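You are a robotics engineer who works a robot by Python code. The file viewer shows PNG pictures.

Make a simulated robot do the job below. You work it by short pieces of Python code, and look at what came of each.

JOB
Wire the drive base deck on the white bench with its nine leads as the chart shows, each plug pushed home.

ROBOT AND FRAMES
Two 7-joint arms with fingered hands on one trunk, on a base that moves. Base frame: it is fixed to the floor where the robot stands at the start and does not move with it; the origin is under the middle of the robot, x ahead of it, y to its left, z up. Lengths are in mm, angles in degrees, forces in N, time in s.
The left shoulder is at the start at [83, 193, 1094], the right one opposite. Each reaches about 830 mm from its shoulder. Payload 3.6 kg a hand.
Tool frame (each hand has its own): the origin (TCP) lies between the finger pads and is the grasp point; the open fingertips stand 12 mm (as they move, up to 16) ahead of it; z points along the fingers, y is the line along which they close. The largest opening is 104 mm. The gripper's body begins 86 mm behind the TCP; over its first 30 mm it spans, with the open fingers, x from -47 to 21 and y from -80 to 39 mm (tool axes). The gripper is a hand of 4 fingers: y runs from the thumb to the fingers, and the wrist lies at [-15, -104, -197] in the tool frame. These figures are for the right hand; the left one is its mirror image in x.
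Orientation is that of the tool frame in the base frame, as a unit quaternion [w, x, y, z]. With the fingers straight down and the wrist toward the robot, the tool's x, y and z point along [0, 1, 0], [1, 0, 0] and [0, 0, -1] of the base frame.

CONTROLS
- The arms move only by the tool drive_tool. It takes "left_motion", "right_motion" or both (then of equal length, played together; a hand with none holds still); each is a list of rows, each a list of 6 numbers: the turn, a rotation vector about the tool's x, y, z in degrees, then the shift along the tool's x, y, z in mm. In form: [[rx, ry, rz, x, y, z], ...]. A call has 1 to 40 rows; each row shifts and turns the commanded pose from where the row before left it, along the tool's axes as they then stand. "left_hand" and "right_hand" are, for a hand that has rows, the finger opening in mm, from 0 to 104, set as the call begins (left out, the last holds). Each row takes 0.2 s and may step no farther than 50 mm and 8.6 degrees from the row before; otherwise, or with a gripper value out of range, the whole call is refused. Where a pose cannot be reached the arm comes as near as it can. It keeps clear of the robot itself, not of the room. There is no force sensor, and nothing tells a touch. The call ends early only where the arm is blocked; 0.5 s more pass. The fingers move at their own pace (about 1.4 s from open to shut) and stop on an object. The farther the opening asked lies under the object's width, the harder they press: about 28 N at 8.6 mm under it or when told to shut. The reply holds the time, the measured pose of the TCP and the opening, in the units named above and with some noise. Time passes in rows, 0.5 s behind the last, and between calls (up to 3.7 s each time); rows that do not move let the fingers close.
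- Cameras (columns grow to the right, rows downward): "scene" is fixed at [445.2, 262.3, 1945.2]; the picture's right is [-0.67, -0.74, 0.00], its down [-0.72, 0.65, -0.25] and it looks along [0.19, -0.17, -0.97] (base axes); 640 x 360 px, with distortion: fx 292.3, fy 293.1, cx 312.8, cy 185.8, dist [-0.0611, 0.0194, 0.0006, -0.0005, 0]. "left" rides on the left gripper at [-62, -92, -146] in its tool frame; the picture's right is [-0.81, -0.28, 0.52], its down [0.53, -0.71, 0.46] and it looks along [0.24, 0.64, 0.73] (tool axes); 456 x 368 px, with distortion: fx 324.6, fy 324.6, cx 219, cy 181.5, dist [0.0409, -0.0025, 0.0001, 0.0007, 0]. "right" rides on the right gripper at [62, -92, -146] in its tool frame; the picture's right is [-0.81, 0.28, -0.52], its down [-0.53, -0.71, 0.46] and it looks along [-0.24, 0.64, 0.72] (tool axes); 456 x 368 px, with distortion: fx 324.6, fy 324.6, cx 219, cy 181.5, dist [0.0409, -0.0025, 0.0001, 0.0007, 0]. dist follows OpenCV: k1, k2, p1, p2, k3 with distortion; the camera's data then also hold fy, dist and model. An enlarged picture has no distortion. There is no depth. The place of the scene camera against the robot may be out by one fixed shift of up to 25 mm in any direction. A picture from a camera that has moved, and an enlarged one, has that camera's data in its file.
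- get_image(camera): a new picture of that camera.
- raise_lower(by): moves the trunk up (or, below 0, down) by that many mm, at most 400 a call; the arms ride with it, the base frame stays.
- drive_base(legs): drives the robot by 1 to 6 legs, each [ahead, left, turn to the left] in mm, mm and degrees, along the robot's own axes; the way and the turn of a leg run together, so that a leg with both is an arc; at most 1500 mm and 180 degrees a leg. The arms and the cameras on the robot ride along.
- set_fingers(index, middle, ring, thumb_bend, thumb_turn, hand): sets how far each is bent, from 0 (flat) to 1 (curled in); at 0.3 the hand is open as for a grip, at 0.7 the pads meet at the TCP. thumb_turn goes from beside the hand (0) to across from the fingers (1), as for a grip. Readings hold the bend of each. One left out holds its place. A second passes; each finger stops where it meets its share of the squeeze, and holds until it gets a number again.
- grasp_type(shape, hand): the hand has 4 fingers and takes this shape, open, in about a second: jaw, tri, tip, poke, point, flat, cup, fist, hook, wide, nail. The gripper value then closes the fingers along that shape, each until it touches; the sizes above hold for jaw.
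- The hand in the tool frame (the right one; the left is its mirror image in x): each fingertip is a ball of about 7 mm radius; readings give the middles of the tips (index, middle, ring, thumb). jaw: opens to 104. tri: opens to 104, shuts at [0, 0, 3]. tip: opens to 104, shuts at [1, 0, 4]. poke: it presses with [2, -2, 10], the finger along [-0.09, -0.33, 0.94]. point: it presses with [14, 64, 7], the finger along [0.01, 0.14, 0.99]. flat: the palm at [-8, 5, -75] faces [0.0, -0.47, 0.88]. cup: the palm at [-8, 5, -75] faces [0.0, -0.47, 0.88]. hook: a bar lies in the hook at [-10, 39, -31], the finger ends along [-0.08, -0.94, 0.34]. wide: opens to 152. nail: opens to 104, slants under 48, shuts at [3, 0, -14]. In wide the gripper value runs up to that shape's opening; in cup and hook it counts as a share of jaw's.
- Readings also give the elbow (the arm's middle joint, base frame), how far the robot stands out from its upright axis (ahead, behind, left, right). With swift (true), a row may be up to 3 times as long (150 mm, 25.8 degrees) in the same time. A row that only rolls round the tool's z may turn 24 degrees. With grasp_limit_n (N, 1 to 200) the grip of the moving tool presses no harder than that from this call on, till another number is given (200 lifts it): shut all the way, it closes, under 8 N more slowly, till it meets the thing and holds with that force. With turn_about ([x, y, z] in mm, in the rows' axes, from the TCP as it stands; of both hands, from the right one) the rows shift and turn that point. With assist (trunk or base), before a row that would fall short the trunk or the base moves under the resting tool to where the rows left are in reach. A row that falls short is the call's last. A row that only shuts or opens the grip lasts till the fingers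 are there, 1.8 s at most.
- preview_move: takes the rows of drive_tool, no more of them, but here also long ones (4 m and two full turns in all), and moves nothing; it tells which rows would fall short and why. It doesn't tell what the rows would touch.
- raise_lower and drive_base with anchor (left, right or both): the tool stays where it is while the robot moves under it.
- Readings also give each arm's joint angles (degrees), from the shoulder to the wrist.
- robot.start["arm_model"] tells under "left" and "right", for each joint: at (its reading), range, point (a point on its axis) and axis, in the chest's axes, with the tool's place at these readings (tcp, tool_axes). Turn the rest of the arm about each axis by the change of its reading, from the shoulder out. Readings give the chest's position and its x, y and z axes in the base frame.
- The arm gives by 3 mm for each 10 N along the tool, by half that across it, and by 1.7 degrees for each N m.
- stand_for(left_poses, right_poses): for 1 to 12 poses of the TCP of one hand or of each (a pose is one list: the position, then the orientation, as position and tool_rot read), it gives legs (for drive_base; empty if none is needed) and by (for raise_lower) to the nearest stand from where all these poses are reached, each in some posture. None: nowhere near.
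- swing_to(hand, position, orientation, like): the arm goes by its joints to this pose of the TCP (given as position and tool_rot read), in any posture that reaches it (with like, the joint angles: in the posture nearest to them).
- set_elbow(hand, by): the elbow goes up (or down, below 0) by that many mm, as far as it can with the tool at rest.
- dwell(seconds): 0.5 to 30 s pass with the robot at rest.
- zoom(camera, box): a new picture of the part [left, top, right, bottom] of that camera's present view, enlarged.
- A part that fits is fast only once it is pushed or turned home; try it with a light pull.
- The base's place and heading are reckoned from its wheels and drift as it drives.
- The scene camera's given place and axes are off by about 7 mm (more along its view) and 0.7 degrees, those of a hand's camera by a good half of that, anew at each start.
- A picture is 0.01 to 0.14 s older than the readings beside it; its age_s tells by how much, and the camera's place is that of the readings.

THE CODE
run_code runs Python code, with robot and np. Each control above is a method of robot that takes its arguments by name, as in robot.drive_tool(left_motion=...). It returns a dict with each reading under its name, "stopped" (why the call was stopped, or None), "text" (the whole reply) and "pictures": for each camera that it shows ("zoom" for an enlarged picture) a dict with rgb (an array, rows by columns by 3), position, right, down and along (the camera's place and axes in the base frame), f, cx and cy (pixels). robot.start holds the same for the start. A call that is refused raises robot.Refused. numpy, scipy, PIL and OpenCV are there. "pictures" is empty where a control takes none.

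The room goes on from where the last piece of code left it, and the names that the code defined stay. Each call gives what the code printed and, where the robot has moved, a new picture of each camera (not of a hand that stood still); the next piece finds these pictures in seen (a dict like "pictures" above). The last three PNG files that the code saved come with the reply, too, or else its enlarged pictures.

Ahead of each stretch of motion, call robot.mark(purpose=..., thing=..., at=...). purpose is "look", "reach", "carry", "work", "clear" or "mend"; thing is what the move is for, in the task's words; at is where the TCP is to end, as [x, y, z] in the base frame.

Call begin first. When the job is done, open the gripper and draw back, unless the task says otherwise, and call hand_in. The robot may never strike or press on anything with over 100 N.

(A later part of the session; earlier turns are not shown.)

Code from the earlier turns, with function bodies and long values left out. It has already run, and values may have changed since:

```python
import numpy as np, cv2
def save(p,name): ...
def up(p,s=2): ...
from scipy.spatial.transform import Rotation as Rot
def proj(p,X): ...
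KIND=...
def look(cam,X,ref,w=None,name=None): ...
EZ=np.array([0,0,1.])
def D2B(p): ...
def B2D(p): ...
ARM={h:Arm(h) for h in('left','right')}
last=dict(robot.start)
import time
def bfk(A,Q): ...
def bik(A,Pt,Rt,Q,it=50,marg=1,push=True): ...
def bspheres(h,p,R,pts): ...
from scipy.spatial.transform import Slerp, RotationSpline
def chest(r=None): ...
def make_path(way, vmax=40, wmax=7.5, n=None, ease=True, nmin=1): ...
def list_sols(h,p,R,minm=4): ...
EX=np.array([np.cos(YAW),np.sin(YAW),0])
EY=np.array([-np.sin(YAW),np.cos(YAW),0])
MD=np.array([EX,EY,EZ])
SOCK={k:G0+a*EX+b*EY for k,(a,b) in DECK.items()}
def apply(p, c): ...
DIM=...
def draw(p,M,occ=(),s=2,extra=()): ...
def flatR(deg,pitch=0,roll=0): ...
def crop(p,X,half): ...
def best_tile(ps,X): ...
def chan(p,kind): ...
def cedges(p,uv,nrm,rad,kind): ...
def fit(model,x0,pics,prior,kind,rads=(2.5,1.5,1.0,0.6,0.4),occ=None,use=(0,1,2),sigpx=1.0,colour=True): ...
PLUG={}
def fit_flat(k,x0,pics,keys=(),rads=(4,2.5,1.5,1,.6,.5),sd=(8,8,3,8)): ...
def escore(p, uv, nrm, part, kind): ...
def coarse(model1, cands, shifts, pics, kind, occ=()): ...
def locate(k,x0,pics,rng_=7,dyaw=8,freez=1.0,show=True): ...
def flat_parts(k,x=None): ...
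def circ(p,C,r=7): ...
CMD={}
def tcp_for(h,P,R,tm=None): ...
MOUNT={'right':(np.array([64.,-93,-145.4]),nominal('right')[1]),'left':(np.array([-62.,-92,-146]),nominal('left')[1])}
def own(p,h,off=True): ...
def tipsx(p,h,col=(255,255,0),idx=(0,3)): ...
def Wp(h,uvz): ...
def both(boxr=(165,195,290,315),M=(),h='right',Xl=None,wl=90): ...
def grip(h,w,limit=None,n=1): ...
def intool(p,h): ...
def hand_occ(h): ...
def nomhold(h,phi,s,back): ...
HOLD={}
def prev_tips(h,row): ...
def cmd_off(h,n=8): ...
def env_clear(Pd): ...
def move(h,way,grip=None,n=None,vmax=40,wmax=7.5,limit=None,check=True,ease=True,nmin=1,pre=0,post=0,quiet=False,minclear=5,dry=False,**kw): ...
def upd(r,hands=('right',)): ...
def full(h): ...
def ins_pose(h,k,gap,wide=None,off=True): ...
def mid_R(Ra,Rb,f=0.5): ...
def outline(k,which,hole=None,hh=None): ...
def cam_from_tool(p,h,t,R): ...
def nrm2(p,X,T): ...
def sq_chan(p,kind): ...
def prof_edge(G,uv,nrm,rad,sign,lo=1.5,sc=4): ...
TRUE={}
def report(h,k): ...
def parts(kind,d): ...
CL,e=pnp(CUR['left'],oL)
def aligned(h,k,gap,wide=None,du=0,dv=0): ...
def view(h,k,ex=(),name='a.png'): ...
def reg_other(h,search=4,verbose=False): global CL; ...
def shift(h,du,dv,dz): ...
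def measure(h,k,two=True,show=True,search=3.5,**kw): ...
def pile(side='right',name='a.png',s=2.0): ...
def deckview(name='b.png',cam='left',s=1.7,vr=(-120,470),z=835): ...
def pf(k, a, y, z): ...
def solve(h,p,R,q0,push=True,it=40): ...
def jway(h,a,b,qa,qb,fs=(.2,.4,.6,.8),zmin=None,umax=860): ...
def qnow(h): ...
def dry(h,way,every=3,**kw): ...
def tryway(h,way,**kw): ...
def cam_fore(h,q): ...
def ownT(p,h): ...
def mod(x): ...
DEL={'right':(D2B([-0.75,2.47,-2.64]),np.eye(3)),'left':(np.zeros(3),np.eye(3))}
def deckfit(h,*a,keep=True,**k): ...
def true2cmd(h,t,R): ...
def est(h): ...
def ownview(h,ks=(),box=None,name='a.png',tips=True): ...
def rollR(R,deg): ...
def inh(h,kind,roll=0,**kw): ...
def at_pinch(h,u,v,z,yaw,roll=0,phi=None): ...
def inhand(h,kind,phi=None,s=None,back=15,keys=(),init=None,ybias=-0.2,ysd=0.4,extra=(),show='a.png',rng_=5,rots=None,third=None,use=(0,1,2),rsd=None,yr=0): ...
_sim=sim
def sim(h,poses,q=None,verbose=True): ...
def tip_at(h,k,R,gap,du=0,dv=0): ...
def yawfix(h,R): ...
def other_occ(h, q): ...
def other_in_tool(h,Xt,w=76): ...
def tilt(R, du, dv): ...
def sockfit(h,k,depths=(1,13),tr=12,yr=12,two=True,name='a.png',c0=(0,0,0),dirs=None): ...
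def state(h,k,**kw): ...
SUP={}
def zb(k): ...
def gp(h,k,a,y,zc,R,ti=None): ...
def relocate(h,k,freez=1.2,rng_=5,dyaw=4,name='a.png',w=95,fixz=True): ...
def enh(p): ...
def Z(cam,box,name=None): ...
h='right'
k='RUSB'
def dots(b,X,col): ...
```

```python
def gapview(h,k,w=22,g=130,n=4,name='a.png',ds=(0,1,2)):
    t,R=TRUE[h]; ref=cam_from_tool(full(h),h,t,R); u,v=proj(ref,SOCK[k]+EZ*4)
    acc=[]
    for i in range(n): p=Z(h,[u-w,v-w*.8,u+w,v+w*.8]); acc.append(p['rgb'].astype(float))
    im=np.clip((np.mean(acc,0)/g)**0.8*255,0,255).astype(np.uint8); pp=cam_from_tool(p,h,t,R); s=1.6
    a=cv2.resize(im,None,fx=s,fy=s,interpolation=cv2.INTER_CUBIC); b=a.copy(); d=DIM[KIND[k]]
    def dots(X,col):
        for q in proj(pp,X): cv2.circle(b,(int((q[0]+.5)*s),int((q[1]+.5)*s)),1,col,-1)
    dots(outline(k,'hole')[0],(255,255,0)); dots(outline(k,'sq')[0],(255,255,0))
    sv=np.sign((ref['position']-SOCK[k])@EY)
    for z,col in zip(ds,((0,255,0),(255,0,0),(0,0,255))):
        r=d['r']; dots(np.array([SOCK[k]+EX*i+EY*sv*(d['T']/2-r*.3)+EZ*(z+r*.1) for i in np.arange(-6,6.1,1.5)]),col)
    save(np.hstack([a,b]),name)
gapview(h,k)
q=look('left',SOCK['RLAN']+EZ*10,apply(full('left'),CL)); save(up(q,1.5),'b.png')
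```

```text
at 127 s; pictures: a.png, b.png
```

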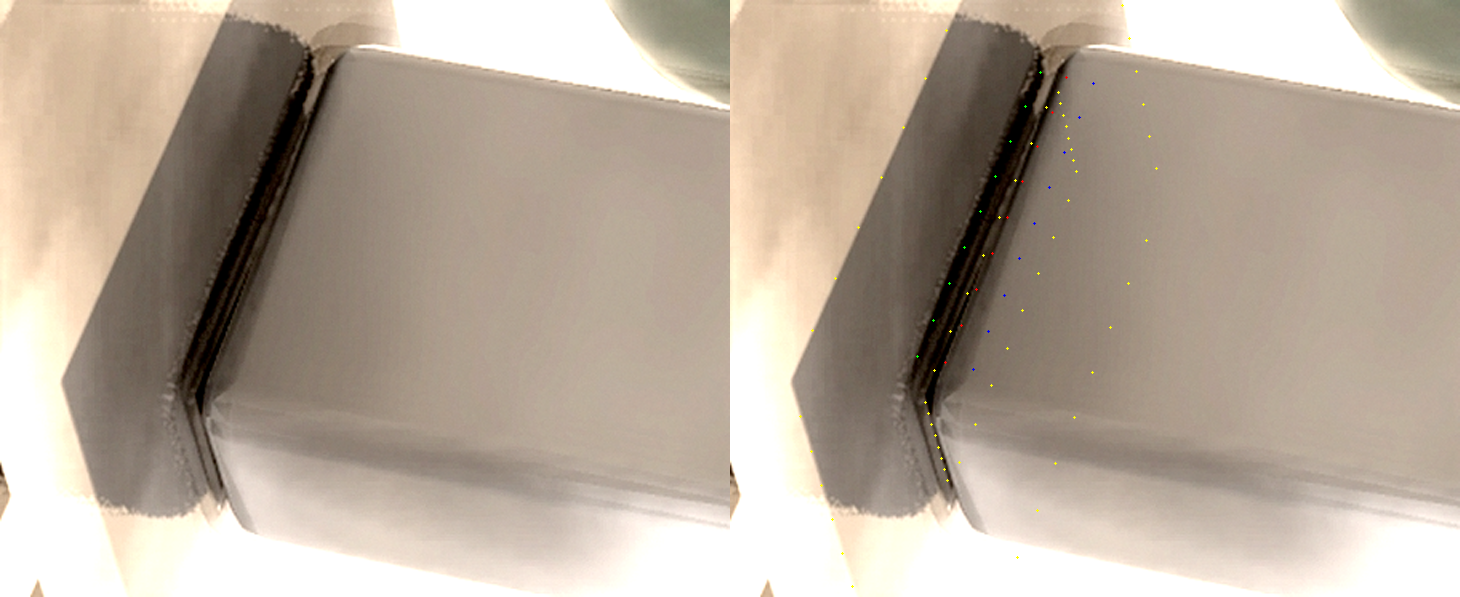

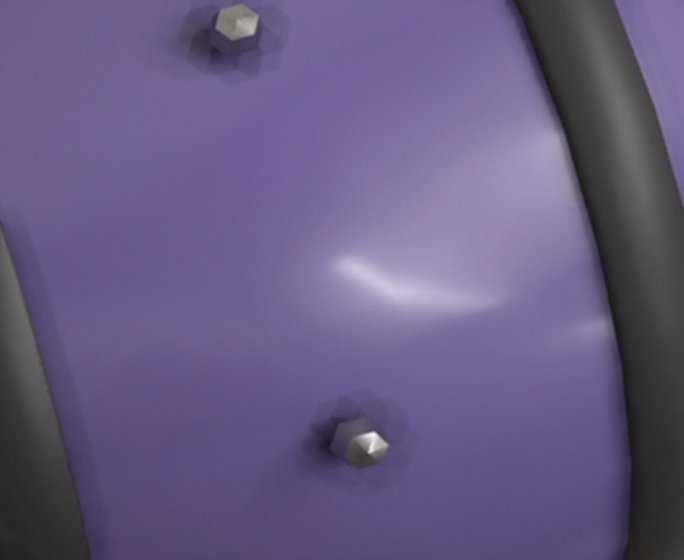

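```python
r=move(h,[shift(h,-1.2,0.6,1.5)],n=1,grip=6,post=4)
x=state(h,k,depths=(7.5,9),tr=3,yr=0,name='b.png'); gapview(h,k)
```

```text
right rows 1 max err 0.0 min clear 17 (sphere 9) min margin 21 end [ 51.  23. -58.  81. -18. -94.  32.] elbow [ 568.   32. 1039.]
t=128.2 stopped=None | right uvz=[866.21 102.11 857.5 ] w=11.5 tips=[[1.3, 12.7, 3.2], [-0.3, -12.5, 1.0]] q=[51, 24, -58, 82, -18, -94, 33] elbow=[ 569.   28. 1042.]
  read-cmd [1.19 0.89 1.18] ang 0.32
deck: true-cmd [2.1  0.68 2.7 ] true-read [ 0.91 -0.2   1.52] rot [-0.12  0.47 -0.28] [] sd [0.05 0.13 0.04] DUSB:30/30,32/32 RUSB:32/38,6/12
  TIP rel RUSB [-1.15 -0.27 -5.74] front z 3.19 tilt u,v 1.0 -3.4 yaw 7.1
in RUSB: off 0.0 0.0 depth 8.14 (of 8.9) tilt 3.7 -2.0 yaw -4.1 inl 0.55 tips in plug axes [-15.13  12.73  -1.34 -19.87 -12.12   0.25]
at 128 s; pictures: scene, right, b.png, a.png
```

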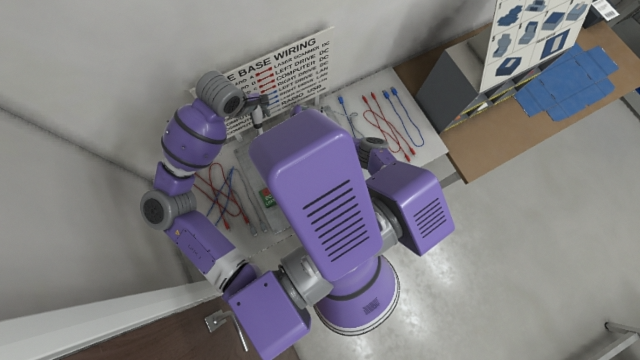

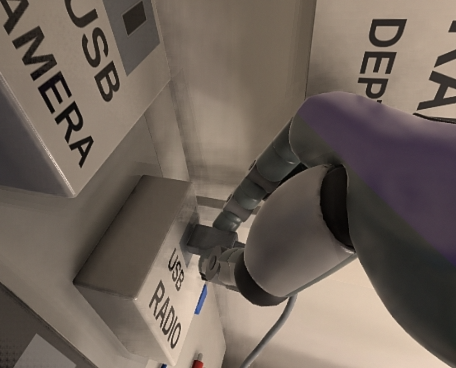

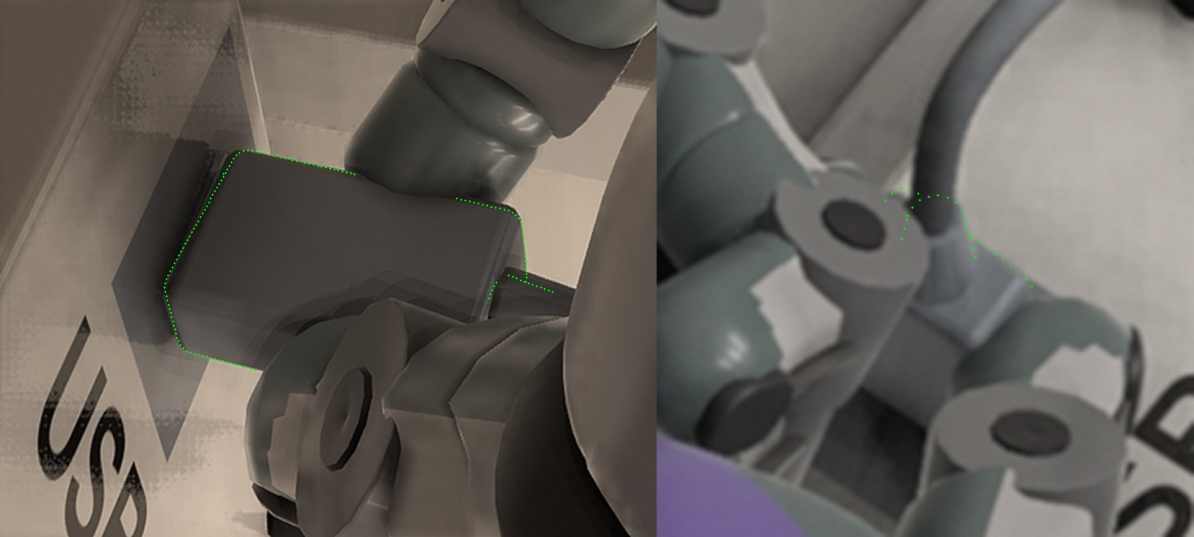

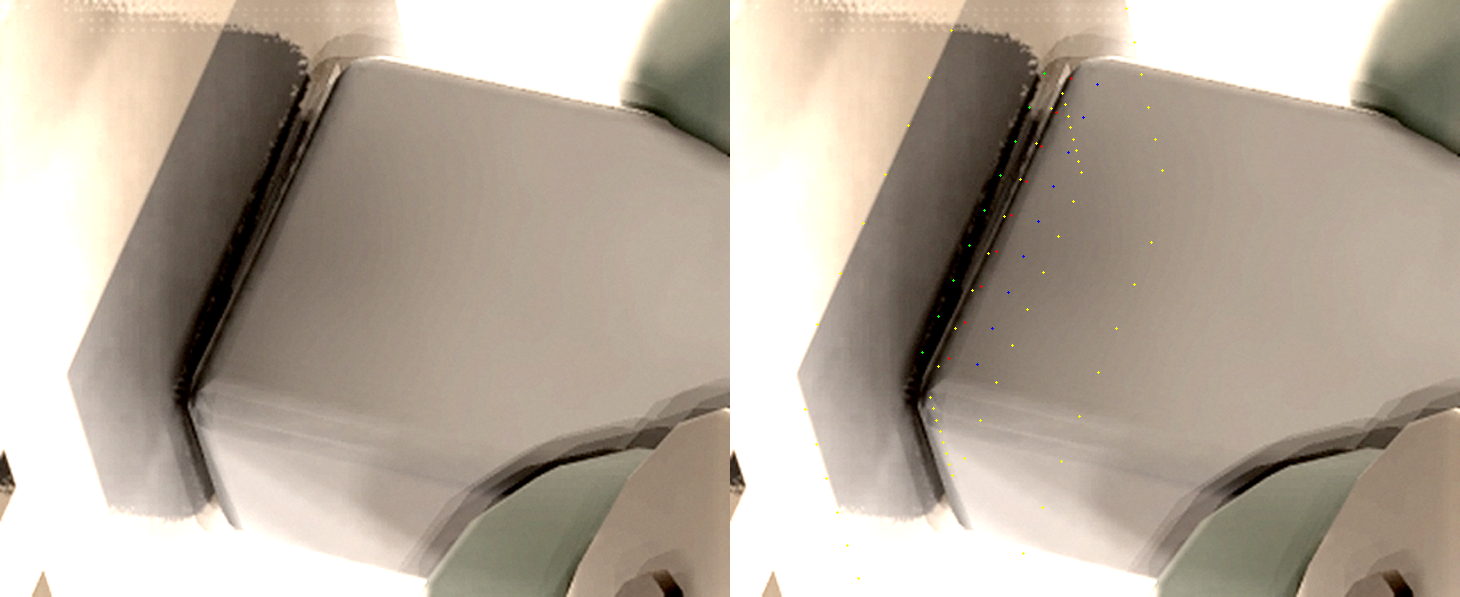

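```python
r=move(h,[shift(h,1.0,-0.2,-2.5),shift(h,1.3,-0.4,-7.6)],n=3,post=0,vmax=6)
x=state(h,k,depths=(7.5,9),tr=3,yr=0,name='b.png'); gapview(h,k)
```

```text
right rows 3 max err 0.0 min clear 16 (sphere 9) min margin 22 end [ 50.  22. -57.  79. -19. -92.  33.] elbow [ 566.   36. 1036.]
t=129.2 stopped=None | right uvz=[867.47 102.43 854.3 ] w=12.4 tips=[[1.3, 12.7, 3.2], [-3.1, -11.8, 2.8]] q=[51, 23, -58, 80, -18, -93, 33] elbow=[ 568.   34. 1039.]
  read-cmd [1.15 1.61 5.58] ang 0.54
deck: true-cmd [2.79 1.71 7.41] true-read [1.64 0.1  1.84] rot [-0.16  0.33 -0.22] [] sd [0.05 0.13 0.04] DUSB:30/30,32/32 RUSB:29/36,8/8
  TIP rel RUSB [  2.72   0.29 -10.98] front z -2.07 tilt u,v 4.1 -2.1 yaw -4.1
in RUSB: off 0.2 0.1 depth 8.45 (of 8.9) tilt -2.5 -1.6 yaw 0.9 inl 0.59 tips in plug axes [-14.03  12.98  -0.9  -16.9  -11.62   1.6 ]
at 129 s; pictures: scene, b.png, a.png
```

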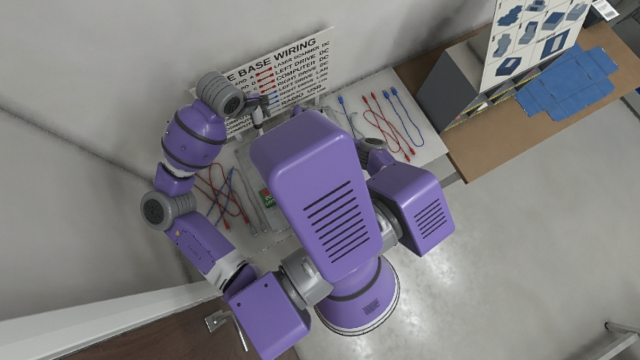

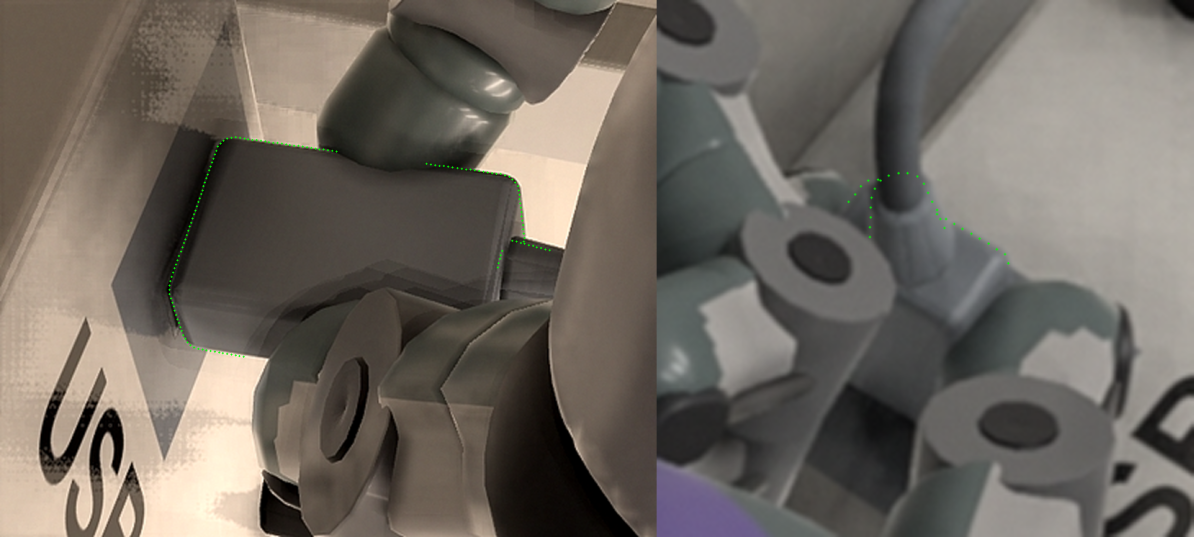

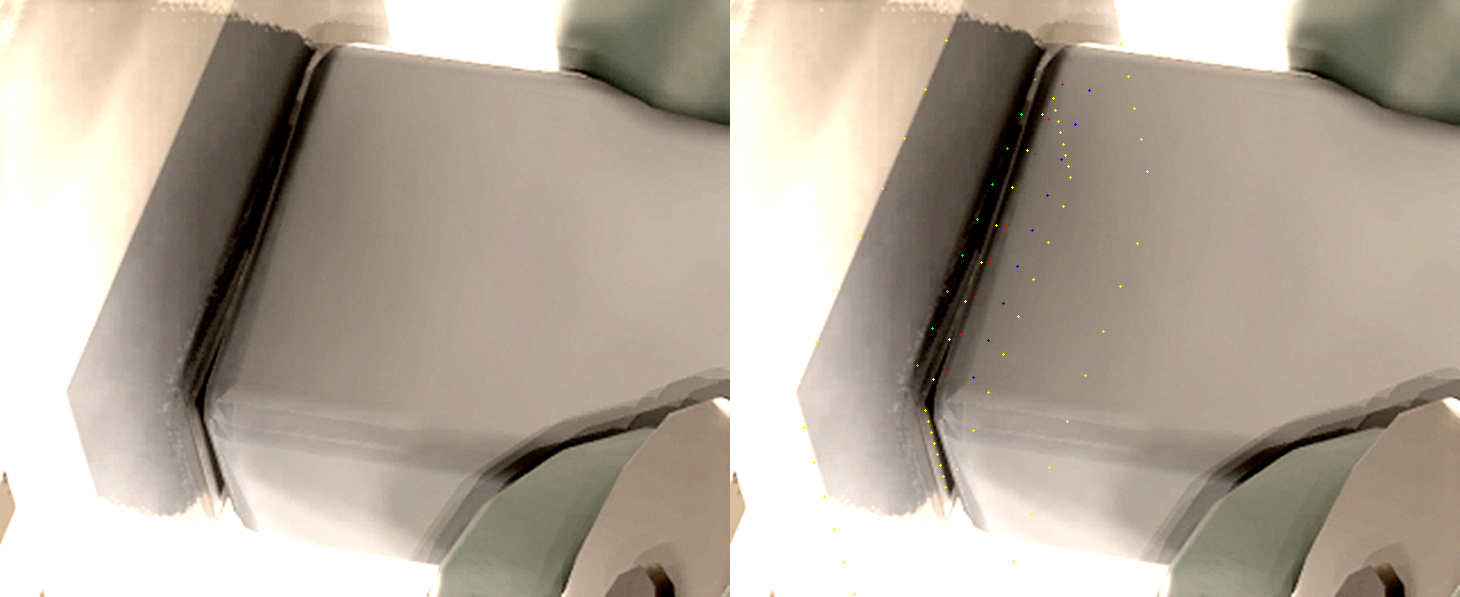

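```python
r=move(h,[shift(h,-0.9,0.0,-1.5)],n=1,post=0,vmax=6)
x=state(h,k,depths=(7.5,9),tr=3,yr=0,name=None); gapview(h,k,name='b.png')
r=move(h,[shift(h,0.3,0.0,8.0)],n=2,grip=27,pre=3,post=0,vmax=6)
x=state(h,k,depths=(7.5,9),tr=3,yr=0,name=None); gapview(h,k)
```

```text
right rows 1 max err 0.0 min clear 17 (sphere 9) min margin 23 end [ 50.  23. -58.  79. -19. -92.  33.] elbow [ 567.   36. 1037.]
t=129.6 stopped=None | right uvz=[867.71 102.29 854.  ] w=12.7 tips=[[0.5, 12.2, 3.5], [-3.1, -11.8, 2.8]] q=[51, 23, -58, 80, -18, -93, 33] elbow=[ 570.   37. 1037.]
  read-cmd [2.29 1.46 6.78] ang 0.61
deck: true-cmd [3.97 1.56 8.77] true-read [1.68 0.09 2.  ] rot [-0.13  0.34 -0.13] [] sd [0.05 0.13 0.04] DUSB:30/30,32/32 RUSB:32/37,9/10
  TIP rel RUSB [ 0.07 -0.27 -8.57] front z 0.36 tilt u,v -2.5 -1.6 yaw 0.9
in RUSB: off 0.2 0.1 depth 8.57 (of 8.9) tilt -3.0 -1.1 yaw -1.7 inl 0.63 tips in plug axes [-14.53  12.56  -0.71 -16.81 -11.45   2.12]
right rows 2 max err 0.0 min clear 17 (sphere 9) min margin 22 end [ 50.  23. -57.  81. -19. -93.  32.] elbow [ 567.   34. 1037.]
t=131.8 stopped=None | right uvz=[865.68 102.18 857.4 ] w=27.8 tips=[[0.3, 21.0, 4.3], [0.1, -20.4, 2.9]] q=[51, 23, -58, 81, -18, -94, 33] elbow=[ 570.   33. 1038.]
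  read-cmd [-0.04  1.36  2.18] ang 0.29
deck: true-cmd [2.18 1.06 2.45] true-read [ 2.22 -0.3   0.27] rot [-0.12  0.37 -0.29] [] sd [0.04 0.13 0.04] DUSB:30/30,32/32 RUSB:32/37,8/14
  TIP rel RUSB [-1.94 -0.44 -6.87] front z 2.06 tilt u,v -3.5 -0.9 yaw -1.8
in RUSB: off 0.0 -0.0 depth 8.66 (of 8.9) tilt -0.9 0.1 yaw -2.8 inl 0.67 tips in plug axes [-15.31  20.57  -0.67 -16.56 -20.8    1.05]
at 132 s; pictures: scene, right, b.png, a.png
```

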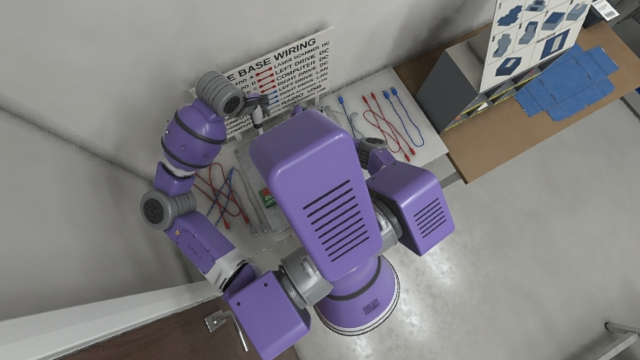

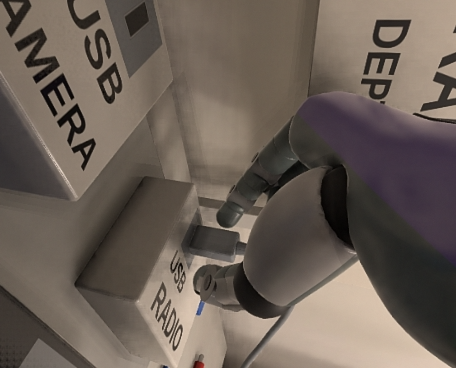

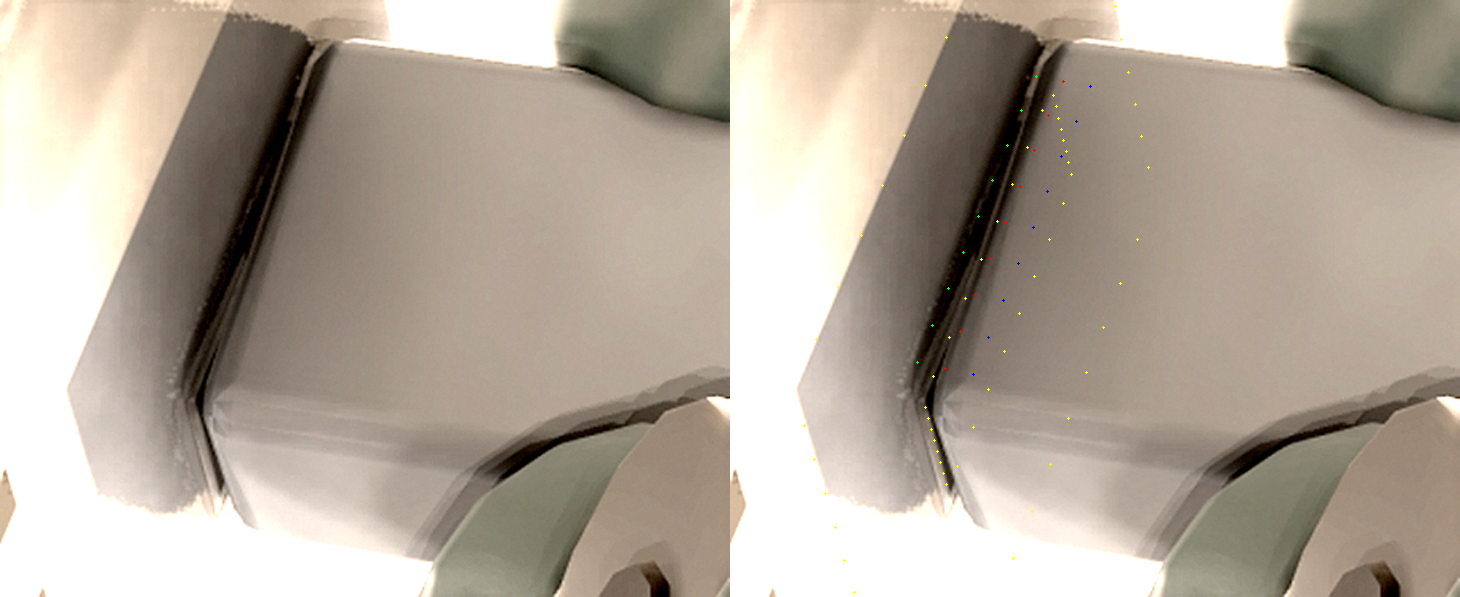

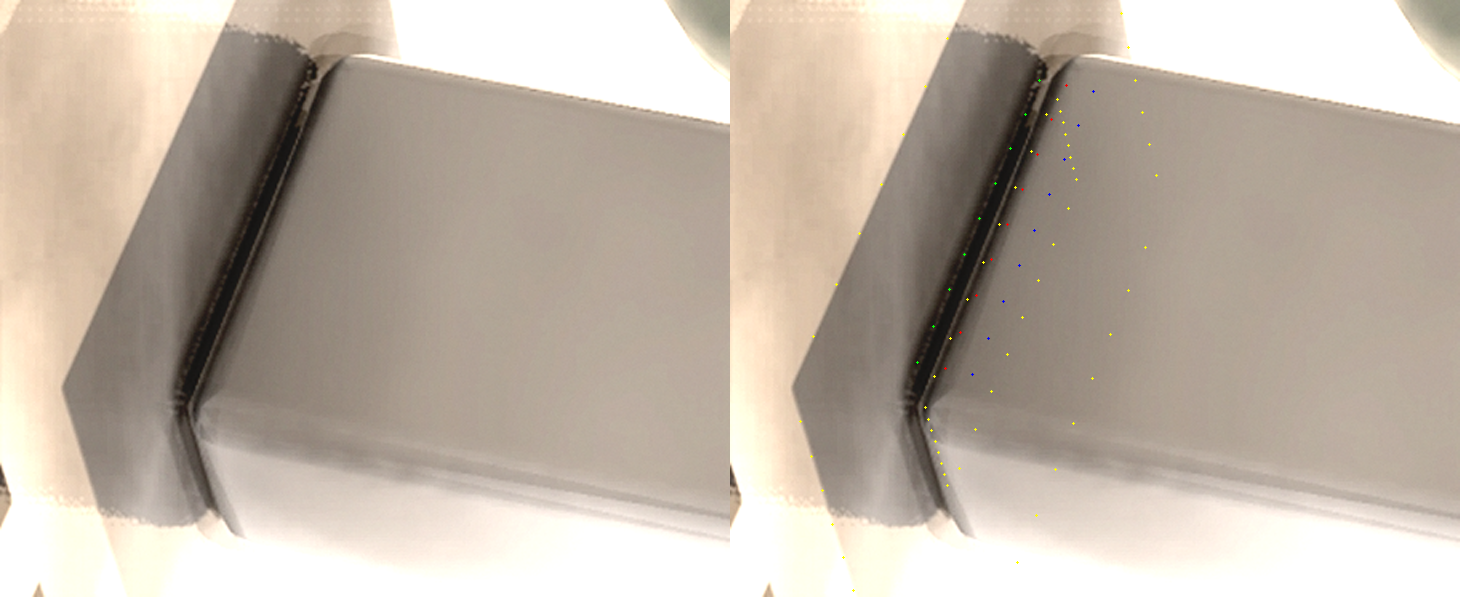

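```python
HOLD['right']=None
DONE={'RLAN':'b1b','RUSB':'g1b'}
for kk in('b1b','g1b'): PLUG.pop(kk,None)
SUP.clear()
T=pile('right','a.png'); deckview('b.png')
```

```text
at 132 s; pictures: a.png, b.png
```

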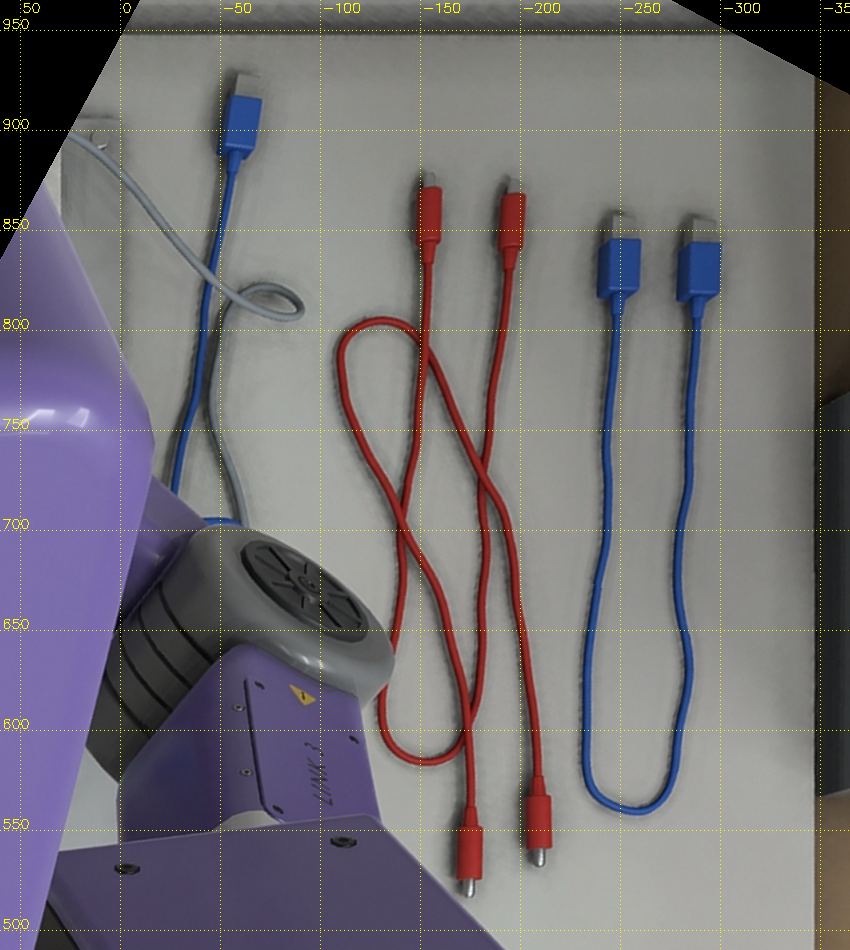

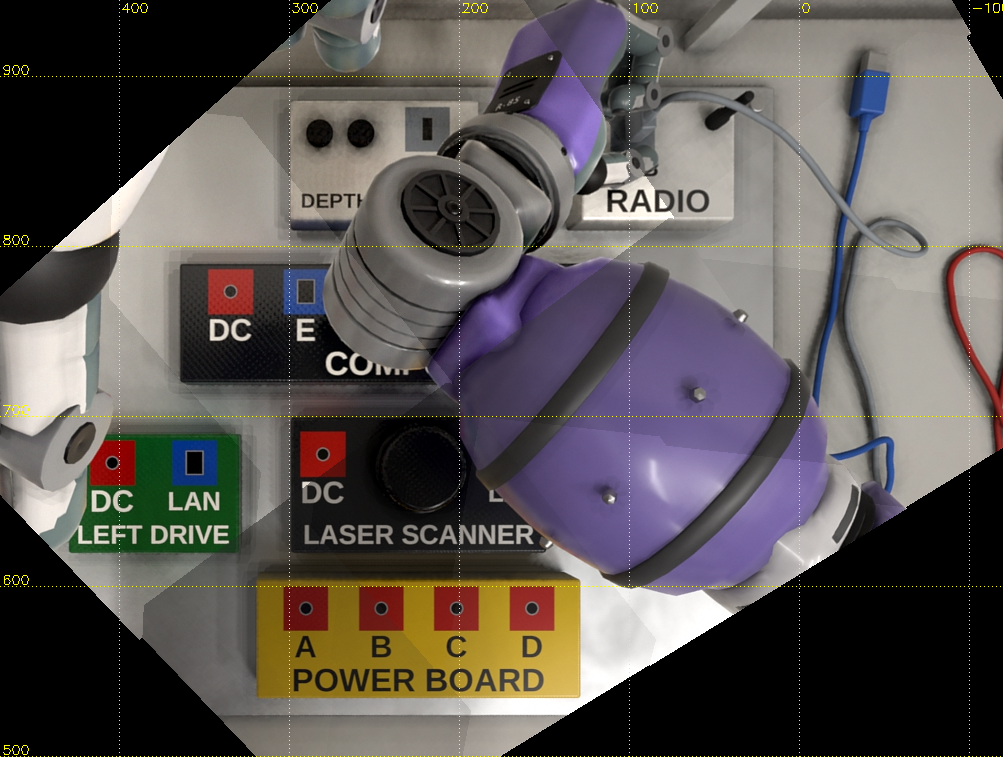

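```python
h='right'
DEL[h]=(D2B([0,2,-0.7]),np.eye(3))
t0,R0=CMD[h]
p1=(t0-R0[:,2]*45,R0)
for phi in (90,80,70):
    print('phi',phi)
    P1=at_pinch(h,541,-65,60,183,phi=phi); P2=at_pinch(h,541,-65,9,183,phi=phi)
    P3=at_pinch(h,505,-45,9,140,phi=(phi+55)/2); P4=at_pinch(h,491,-15,9,105,phi=55)
    p2=(D2B([830,130,975]),mid_R(R0,P1[1],0.2)); p3=(D2B([660,0,975]),mid_R(R0,P1[1],0.7)); p4=(D2B([560,-60,930]),P1[1])
    dry(h,[p1,p2,p3,p4,P1,P2],every=5)
list_sols(h,*P4)
```

```text
phi 90
right rows 20 max err 0.0 min clear 16 (sphere 9) min margin 7 end [-45. 110. -18. 101.  10.  33.  15.] elbow [ 509. -171. 1296.]
[866. 119. 865.] [ 52.  21. -58.  81. -19. -96.  31.] 0.0 16 [ 573.   45. 1038.]
[808. 120. 975.] [  47.   39.  -42.  122.    9. -100.    8.] 0.0 81 [ 546.  -50. 1064.]
[684.  18. 975.] [  9. 109. -26. 136.  54. -26.   6.] 0.0 174 [ 450. -180. 1361.]
[564. -58. 935.] [-19. 131. -43. 117.  27.  40.   8.] 0.0 150 [ 531. -121. 1417.]
every row is in reach
phi 80
right rows 20 max err 0.0 min clear 16 (sphere 9) min margin 11 end [  34.   89.  -73.   96.  135.  -49. -113.] elbow [ 432. -195. 1243.]
[866. 120. 866.] [ 52.  21. -58.  81. -19. -96.  31.] 0.0 16 [ 574.   45. 1038.]
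[808. 119. 975.] [  48.   39.  -41.  121.   13. -101.    7.] 0.0 78 [ 550.  -49. 1067.]
[685.  18. 975.] [ 10. 104. -21. 132.  74. -34. -11.] 0.0 169 [ 447. -187. 1335.]
[566. -57. 937.] [  37.  105.  -63.  112.  136.  -53. -101.] 0.0 142 [ 405. -195. 1330.]
every row is in reach
phi 70
right rows 21 max err 0.0 min clear 16 (sphere 9) min margin 10 end [  23.   82.  -54.   89.  126.  -63. -101.] elbow [ 437. -189. 1209.]
[866. 119. 865.] [ 52.  21. -58.  81. -19. -96.  31.] 0.0 16 [ 573.   45. 1038.]
[812. 122. 975.] [  49.   37.  -40.  118.   14. -103.    8.] 0.0 70 [ 558.  -40. 1067.]
[699.  29. 975.] [ 17.  82. -14. 128.  73. -62. -13.] 0.0 169 [ 442. -191. 1226.]
[582. -48. 950.] [ 27. 103. -48. 111. 133. -57. -86.] 0.0 144 [ 423. -194. 1327.]
[543. -67. 814.] [  23.   82.  -54.   89.  126.  -63. -101.] 0.0 44 [ 437. -189. 1209.]
every row is in reach
   [ -10.    1.   62.  104.   72. -102.  -49.] m13 cl31 elbow [256.  67. 987.]
   [-27.  13.  46. 104.  88. -80. -46.] m35 cl31 elbow [ 199.   -1. 1041.]
   [-43.  32.  31. 104. 108. -54. -50.] m23 cl31 elbow [ 191.  -88. 1120.]
   [-53.  47.  23. 104. 130. -38. -62.] m13 cl31 elbow [ 224. -144. 1175.]
   [-60.  59.  17. 104. 157. -30. -82.] m6 cl31 elbow [ 268. -175. 1210.]
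   [ -61.   98.  -17.  104. -118.  -46. -147.] m5 cl31 elbow [ 451. -192. 1253.]
   [  59.   92. -129.  104. -130.  -38. -139.] m18 cl31 elbow [ 407. -200. 1253.]
   [  30.   92. -101.  104. -129.  -39. -141.] m31 cl31 elbow [ 413. -199. 1254.]
   [ -10.   92.  -62.  104. -126.  -40. -142.] m30 cl31 elbow [ 420. -198. 1254.]
   [ -37.   93.  -37.  104. -124.  -42. -143.] m29 cl31 elbow [ 428. -197. 1254.]
   [  -3.   -3.   69.  104. -116.  110.  127.] m5 cl31 elbow [288.  88. 973.]
   [-27.  13.  46. 104. -92.  80. 134.] m35 cl31 elbow [ 199.    0. 1040.]
   [-52.  45.  24. 104. -54.  40. 121.] m14 cl31 elbow [ 217. -136. 1167.]
   [-60.  59.  18. 104. -24.  30.  99.] m6 cl31 elbow [ 267. -175. 1210.]
   [  69.   93. -138.  104.   48.   38.   42.] m9 cl31 elbow [ 404. -200. 1253.]
   [  46.   92. -117.  104.   50.   39.   40.] m30 cl31 elbow [ 410. -199. 1254.]
   [ 21.  92. -93. 104.  52.  39.  39.] m40 cl31 elbow [ 414. -199. 1254.]
   [ -1.  92. -71. 104.  53.  40.  38.] m40 cl31 elbow [ 418. -199. 1254.]
   [-23.  92. -50. 104.  55.  41.  38.] m40 cl31 elbow [ 423. -198. 1254.]
at 132 s; pictures: scene
```

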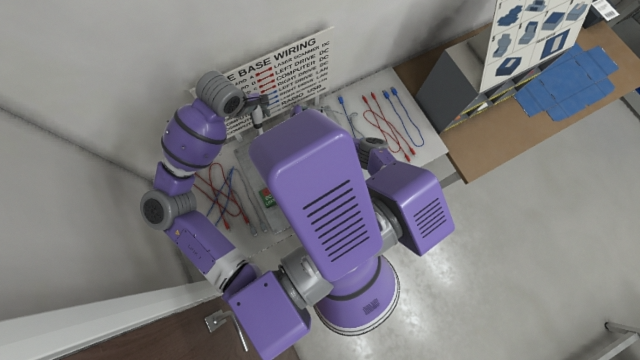

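```python
for phi,yaw in ((90,183),(100,183),(90,165),(80,165)):
    print(phi,yaw); list_sols(h,*at_pinch(h,541,-65,9,yaw,phi=phi),minm=8)
print(ARM['right'].lo,ARM['right'].hi, B2D(chest()[0]))
```

```text
90 183
   [ -14.   31.   35.  101.   77. -100. -105.] m15 cl53 elbow [ 289.  -77. 1038.]
   [ -28.   50.   24.  101.   94.  -78. -103.] m37 cl53 elbow [ 293. -146. 1115.]
   [ 85.  10. 126. 101. -79. -98. 152.] m17 cl53 elbow [ 660.   66. 1146.]
   [ -46.   73.   18.  101.  117.  -52. -111.] m20 cl53 elbow [ 351. -194. 1209.]
   [  79.   94. -121.  101.  140.  -39. -125.] m24 cl53 elbow [ 412. -199. 1257.]
   [  57.   93. -100.  101.  143.  -38. -127.] m21 cl53 elbow [ 417. -199. 1261.]
   [  25.   93.  -70.  101.  146.  -37. -130.] m18 cl53 elbow [ 425. -198. 1265.]
   [  -1.   94.  -46.  101.  150.  -36. -133.] m14 cl53 elbow [ 434. -197. 1270.]
   [ -10.   26.   38.  101. -109.  107.   73.] m8 cl53 elbow [ 297.  -53. 1019.]
   [-28.  50.  24. 101. -86.  77.  77.] m38 cl53 elbow [ 294. -147. 1118.]
   [ 89.  13. 130. 101.  97.  92. -29.] m17 cl53 elbow [ 665.   52. 1165.]
   [-44.  71.  18. 101. -65.  54.  70.] m22 cl53 elbow [ 347. -192. 1204.]
   [  97.   95. -138.  101.  -43.   40.   57.] m9 cl53 elbow [ 404. -200. 1253.]
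   [  56.   93. -100.  101.  -37.   38.   53.] m43 cl53 elbow [ 418. -199. 1261.]
   [ 29.  93. -73. 101. -34.  37.  50.] m43 cl53 elbow [ 424. -198. 1265.]
   [  2.  94. -49. 101. -30.  36.  47.] m43 cl53 elbow [ 433. -197. 1269.]
   [-20.  97. -30. 101. -23.  35.  42.] m43 cl53 elbow [ 448. -194. 1277.]
   [-43. 108. -18. 101.   5.  33.  19.] m23 cl53 elbow [ 500. -176. 1294.]
   [-51. 117. -19. 101.  27.  35.   2.] m15 cl53 elbow [ 541. -154. 1300.]
100 183
   [ -11.   19.   45.  104.   69. -106. -117.] m9 cl54 elbow [ 280.  -22. 1007.]
   [ -29.   39.   32.  104.   90.  -78. -112.] m37 cl54 elbow [ 255. -114. 1093.]
   [ 86.  15. 131. 104. -75. -98. 139.] m16 cl54 elbow [ 658.   44. 1152.]
   [ -48.   61.   25.  104.  111.  -52. -118.] m18 cl54 elbow [ 298. -179. 1188.]
   [  83.   98. -129.  104.  149.  -32. -143.] m15 cl54 elbow [ 388. -201. 1264.]
   [ -50.  117.  -25.  104. -132.  -38.  155.] m16 cl54 elbow [ 538. -156. 1300.]
   [ -15.   23.   42.  104. -106.  100.   64.] m15 cl54 elbow [ 269.  -41. 1021.]
   [-30.  40.  32. 104. -90.  78.  68.] m36 cl54 elbow [ 255. -115. 1094.]
   [ 86.  15. 131. 104. 105.  99. -41.] m16 cl54 elbow [ 658.   44. 1151.]
   [-48.  62.  25. 104. -68.  52.  62.] m18 cl54 elbow [ 300. -181. 1191.]
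   [  88.   98. -132.  104.  -33.   32.   39.] m15 cl54 elbow [ 385. -201. 1262.]
   [  65.   97. -113.  104.  -25.   31.   33.] m34 cl54 elbow [ 400. -201. 1270.]
   [ 43.  96. -93. 104. -19.  30.  28.] m40 cl54 elbow [ 411. -200. 1275.]
   [ 21.  96. -73. 104. -13.  29.  23.] m40 cl54 elbow [ 422. -198. 1280.]
   [ -3.  98. -52. 104.  -4.  28.  16.] m40 cl54 elbow [ 437. -196. 1285.]
   [-25. 102. -35. 104.  10.  29.   4.] m40 cl54 elbow [ 462. -189. 1293.]
   [-48. 114. -25. 104.  43.  36. -22.] m18 cl54 elbow [ 527. -162. 1300.]
90 165
   [-16.  25.  41. 104.  75. -95. -94.] m20 cl53 elbow [ 267.  -50. 1028.]
   [-31.  43.  30. 104.  92. -71. -92.] m35 cl53 elbow [ 259. -126. 1106.]
   [ 89.  17. 133. 104. -76. -94. 159.] m13 cl53 elbow [ 662.   31. 1170.]
   [-48.  62.  25. 104. 111. -49. -97.] m18 cl53 elbow [ 300. -180. 1189.]
   [  85.   98. -130.  104.  149.  -29. -123.] m15 cl53 elbow [ 388. -201. 1263.]
   [  -9.   17.   47.  104. -113.  105.   82.] m10 cl53 elbow [ 287.  -13. 1000.]
   [-29.  40.  32. 104. -91.  75.  88.] m37 cl53 elbow [ 257. -115. 1093.]
   [ 86.  15. 131. 104. 108.  98. -20.] m16 cl53 elbow [ 659.   44. 1154.]
   [-54.  68.  25. 104. -62.  43.  79.] m12 cl53 elbow [ 320. -190. 1211.]
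   [  94.   99. -137.  104.  -35.   30.   61.] m10 cl53 elbow [ 380. -201. 1258.]
   [  70.   97. -117.  104.  -25.   28.   53.] m30 cl53 elbow [ 398. -201. 1268.]
   [ 44.  96. -94. 104. -17.  27.  47.] m40 cl53 elbow [ 411. -200. 1274.]
   [ 21.  96. -72. 104. -10.  26.  41.] m40 cl53 elbow [ 422. -198. 1279.]
   [ -2.  98. -52. 104.  -1.  26.  34.] m40 cl53 elbow [ 436. -196. 1285.]
   [-26. 102. -34. 104.  17.  27.  19.] m40 cl53 elbow [ 464. -189. 1293.]
   [-45. 112. -25. 104.  43.  33.  -2.] m21 cl53 elbow [ 516. -168. 1301.]
80 165
   [ -10.   27.   38.   98.   73. -103.  -88.] m12 cl50 elbow [ 301.  -58. 1021.]
   [-27.  50.  24.  98.  96. -76. -86.] m39 cl50 elbow [ 296. -145. 1113.]
   [-43.  72.  16.  98. 121. -51. -95.] m23 cl50 elbow [ 352. -193. 1204.]
   [  80.   93. -124.   98.  147.  -39. -112.] m17 cl50 elbow [ 415. -199. 1254.]
   [  58.   92. -102.   98.  149.  -38. -113.] m15 cl50 elbow [ 420. -198. 1257.]
   [  35.   92.  -80.   98.  151.  -37. -115.] m13 cl50 elbow [ 424. -198. 1259.]
   [  10.   93.  -57.   98.  154.  -37. -117.] m10 cl50 elbow [ 429. -197. 1262.]
   [  -8.   25.   40.   98. -109.  106.   91.] m9 cl50 elbow [ 305.  -48. 1013.]
   [-25.  47.  25.  98. -87.  79.  95.] m36 cl50 elbow [ 293. -137. 1101.]
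   [ 86.  14. 129.  98. 101.  96.  -8.] m18 cl50 elbow [ 660.   47. 1156.]
   [-40.  68.  17.  98. -64.  55.  88.] m26 cl50 elbow [ 339. -188. 1189.]
   [  83.   93. -126.   98.  -33.   39.   68.] m21 cl50 elbow [ 415. -199. 1254.]
   [ 54.  92. -98.  98. -30.  38.  66.] m46 cl50 elbow [ 421. -198. 1257.]
   [ 30.  92. -76.  98. -28.  37.  65.] m46 cl50 elbow [ 425. -198. 1260.]
   [  7.  93. -53.  98. -26.  37.  63.] m46 cl50 elbow [ 430. -197. 1263.]
   [-16.  94. -33.  98. -21.  36.  59.] m46 cl50 elbow [ 439. -196. 1267.]
   [-39. 102. -17.  98.  -3.  34.  45.] m27 cl50 elbow [ 474. -186. 1281.]
   [-51. 114. -17.  98.  27.  37.  22.] m15 cl50 elbow [ 530. -161. 1293.]
[ -66.  -23. -147.    2. -164. -115. -172.] [170. 147. 147. 144. 164. 115. 172.] [ 335.38  300.57 1278.5 ]
at 132 s; pictures: none, as the robot has not moved
```

```python
def bcamfore(h,p,R,pts,ax):
    c=p+R@MOUNT[h][0]; w=pts[:,5]; a=ax[:,4]*np.sign((ax[:,4]*(pts[:,3]-w)).sum(1))[:,None]; d=c-w; s=(d*a).sum(1); return s,np.linalg.norm(d-s[:,None]*a,axis=1)
def other_spheres(h):
    o='left' if h=='right' else 'right'; ch=chest(); p,R,pts,ax=bfk(ARM[o],np.array(last[o+'_joint angles'],float)[None]); S,rad=bspheres(o,p,R,pts)
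    S=np.r_[S[0],[p[0]+R[0]@[0,y,-15] for y in(-40,0,40)]]; return S@ch[1].T+ch[0],np.r_[rad,25,25,25]
def plan(h,head,tail,zmin=965,N=160,iters=5,nv=2,sp=70,sr=22,q0=None,start=None,seed=0,elz=1180,verbose=True,qgoal=None,zlow=None):
    A=ARM[h]; ch=chest(); rg=np.random.default_rng(seed); st=start or CMD[h]; q=np.array(last[h+'_joint angles'] if q0 is None else q0,float)
    if head: q=_sim(h,make_path([st]+head,ease=False),q,verbose=False)[-1][0]
    a=(head or [st])[-1]; b=tail[0]; f=np.arange(1,nv+1)/(nv+1); OS,orad=other_spheres(h)
    P0=np.array([a[0]+(b[0]-a[0])*x for x in f]); sl=Slerp([0,1],Rot.from_matrix([a[1],b[1]]))(f)
    mu=np.zeros((nv,6)); sd=np.tile([sp,sp,sp*.5,sr,sr,sr],(nv,1)).astype(float); best=(1e9,None)
    tl=make_path(list(tail),ease=False) if len(tail)>1 else []
    def ways(X):
        P=P0+X[...,:3]; P[...,2]=np.maximum(P[...,2],zmin)
        return P,np.stack([(Rot.from_rotvec(np.radians(X[:,i,3:]))*sl[i]).as_matrix() for i in range(nv)],1)
    for it in range(iters):
        X=mu+sd*rg.standard_normal((N,nv,6)); X[0]=mu
        if best[1] is not None: X[1]=best[1]
        P,Rs=ways(X); P=np.concatenate([np.tile(a[0],(N,1,1)),P,np.tile(b[0],(N,1,1))],1); Rs=np.concatenate([np.tile(a[1],(N,1,1,1)),Rs,np.tile(b[1],(N,1,1,1))],1)
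        seq=[]; cost=np.zeros(N)
        for i in range(nv+1):
            rv=Rot.from_matrix(Rs[:,i+1]@Rs[:,i].transpose(0,2,1)).as_rotvec(); d=P[:,i+1]-P[:,i]; L=np.linalg.norm(d,axis=1)/40; An=np.degrees(np.linalg.norm(rv,axis=1))/7.5
            cost+=np.hypot(L,An); m=max(4,int(np.median(np.maximum(L,An))))
            for s in np.arange(1,m+1)/m: seq.append((P[:,i]+d*s,Rot.from_rotvec(rv*s).as_matrix()@Rs[:,i],(0<i<nv) or (i==0 and s>.7) or (i==nv and s<.3)))
        seq+=[(np.tile(p,(N,1)),np.tile(R,(N,1,1)),False) for p,R in tl]
        Q=np.tile(q,(N,1)); pen=np.zeros((N,7)); tr=np.zeros(N)
        for p,R,mid in seq:
            Q2,e,pp,RR,pts=bik(A,(p-ch[0])@ch[1],ch[1].T@R,Q,it=10,push=True); tr+=np.abs(Q2-Q).max(1); Q=Q2; ax=bfk(A,Q)[3]
            S,rad=bspheres(h,pp,RR,pts); W=S@ch[1].T+ch[0]; D=W@MD.T
            cl=(env_clear(D.reshape(-1,3)).reshape(N,-1)-rad).min(1); oc=(np.linalg.norm(W[:,:,None]-OS,axis=3)-rad[:,None]-orad).min((1,2))
            s_,d_=bcamfore(h,pp,RR,pts,ax); m=np.minimum(Q-A.lo,A.hi-Q).min(1)
            low=np.maximum(0,(zlow or zmin-45)-(D[:,:,2]-rad).min(1)) if mid else 0*m
            pen=np.maximum(pen,np.c_[e*3,np.maximum(0,16-m)*.8,np.maximum(0,32-np.abs(Q[:,5]))*.5,np.maximum(0,(25 if mid else 10)-cl)*.5+np.maximum(0,40-oc)*.5,np.clip(np.minimum(s_-30,72-d_),0,30)*.6,np.maximum(0,D[:,2,2]-elz)*.05,low*.3])
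        cost+=tr/25+pen.sum(1)
        if qgoal is not None: cost+=np.abs(Q-qgoal).max(1)*0.15
        o=np.argsort(cost); el=X[o[:max(8,N//10)]]; mu=el.mean(0); sd=el.std(0)*1.1+sd*.15
        if cost[o[0]]<=best[0]: best=(cost[o[0]],X[o[0]].copy(),pen[o[0]].copy(),Q[o[0]].copy())
    P,Rs=ways(best[1][None]); way=list(head)+list(zip(P[0],Rs[0]))+list(tail)
    if verbose: print('cost %.1f'%best[0],'pen(err,marg,sing,clear,cam,elbow,low)',best[2].round(1),'end',best[3].round(),'vias',[B2D(x).round().tolist() for x in P[0]])
    return way
t_=time.time()
P1=at_pinch(h,541,-65,70,178,phi=90); P2=at_pinch(h,541,-65,9,178,phi=90)
way=plan(h,[p1,(p1[0]+EZ*45,R0)],[P1,P2]); print(time.time()-t_)
dry(h,way)
```

```text
cost 30.8 pen(err,marg,sing,clear,cam,elbow,low) [0.  2.2 0.  0.  1.9 0.7 0. ] end [ -31.   50.   25.  102.   95.  -73. -100.] vias [[802.0, 46.0, 965.0], [709.0, -7.0, 965.0]]
3.827296018600464
right rows 21 max err 0.0 min clear 17 (sphere 9) min margin 11 end [ -30.   49.   26.  102.   94.  -75. -100.] elbow [ 285. -145. 1118.]
  camera near forearm in rows [17]
[865. 121. 864.] [ 52.  21. -58.  81. -19. -96.  32.] 0.0 17 [ 573.   46. 1038.]
[861. 129. 942.] [  51.   25.  -47.   99.  -13. -102.   19.] 0.0 23 [ 573.   24. 1045.]
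[824.  70. 963.] [ 39.  44. -27. 118.  18. -90.  13.] 0.0 60 [ 515.  -81. 1067.]
[778.  28. 965.] [ 16.  65.  -7. 122.  52. -63.   0.] 0.0 107 [ 439. -164. 1137.]
[723.  -1. 965.] [-21.  70.  26. 118.  91. -49. -43.] 0.0 164 [ 375. -188. 1180.]
[624. -39. 942.] [-32.  55.  41. 117. 100. -71. -72.] 0.0 154 [ 302. -166. 1148.]
[541. -67. 872.] [-36.  50.  37. 110.  97. -80. -94.] 0.0 99 [ 272. -151. 1138.]
every row is in reach
at 132 s; pictures: scene
```

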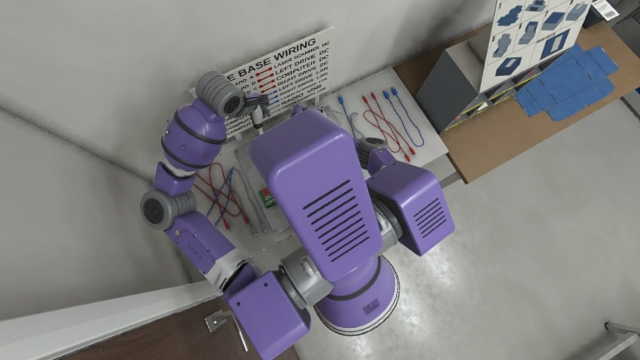

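```python
robot.mark(purpose='reach',thing='other plug of the grey lead, for H',at=P2[0].tolist())
r=move(h,way[:-1],grip=30)
T=pile('right','a.png')
```

```text
right rows 20 max err 0.0 min clear 17 (sphere 9) min margin 11 end [-37.  50.  37. 111.  98. -79. -94.] elbow [ 272. -153. 1142.]
t=136.4 stopped=None | right uvz=[541.43 -68.38 876.2 ] w=30.6 tips=[[-0.4, 22.2, 4.3], [0.4, -22.9, 3.8]] q=[39, 104, -80, 110, 148, -38, -125] elbow=[ 400. -200. 1319.]
  read-cmd [-0.07 -1.36  0.9 ] ang 0.33
at 136 s; pictures: scene, right, a.png
```

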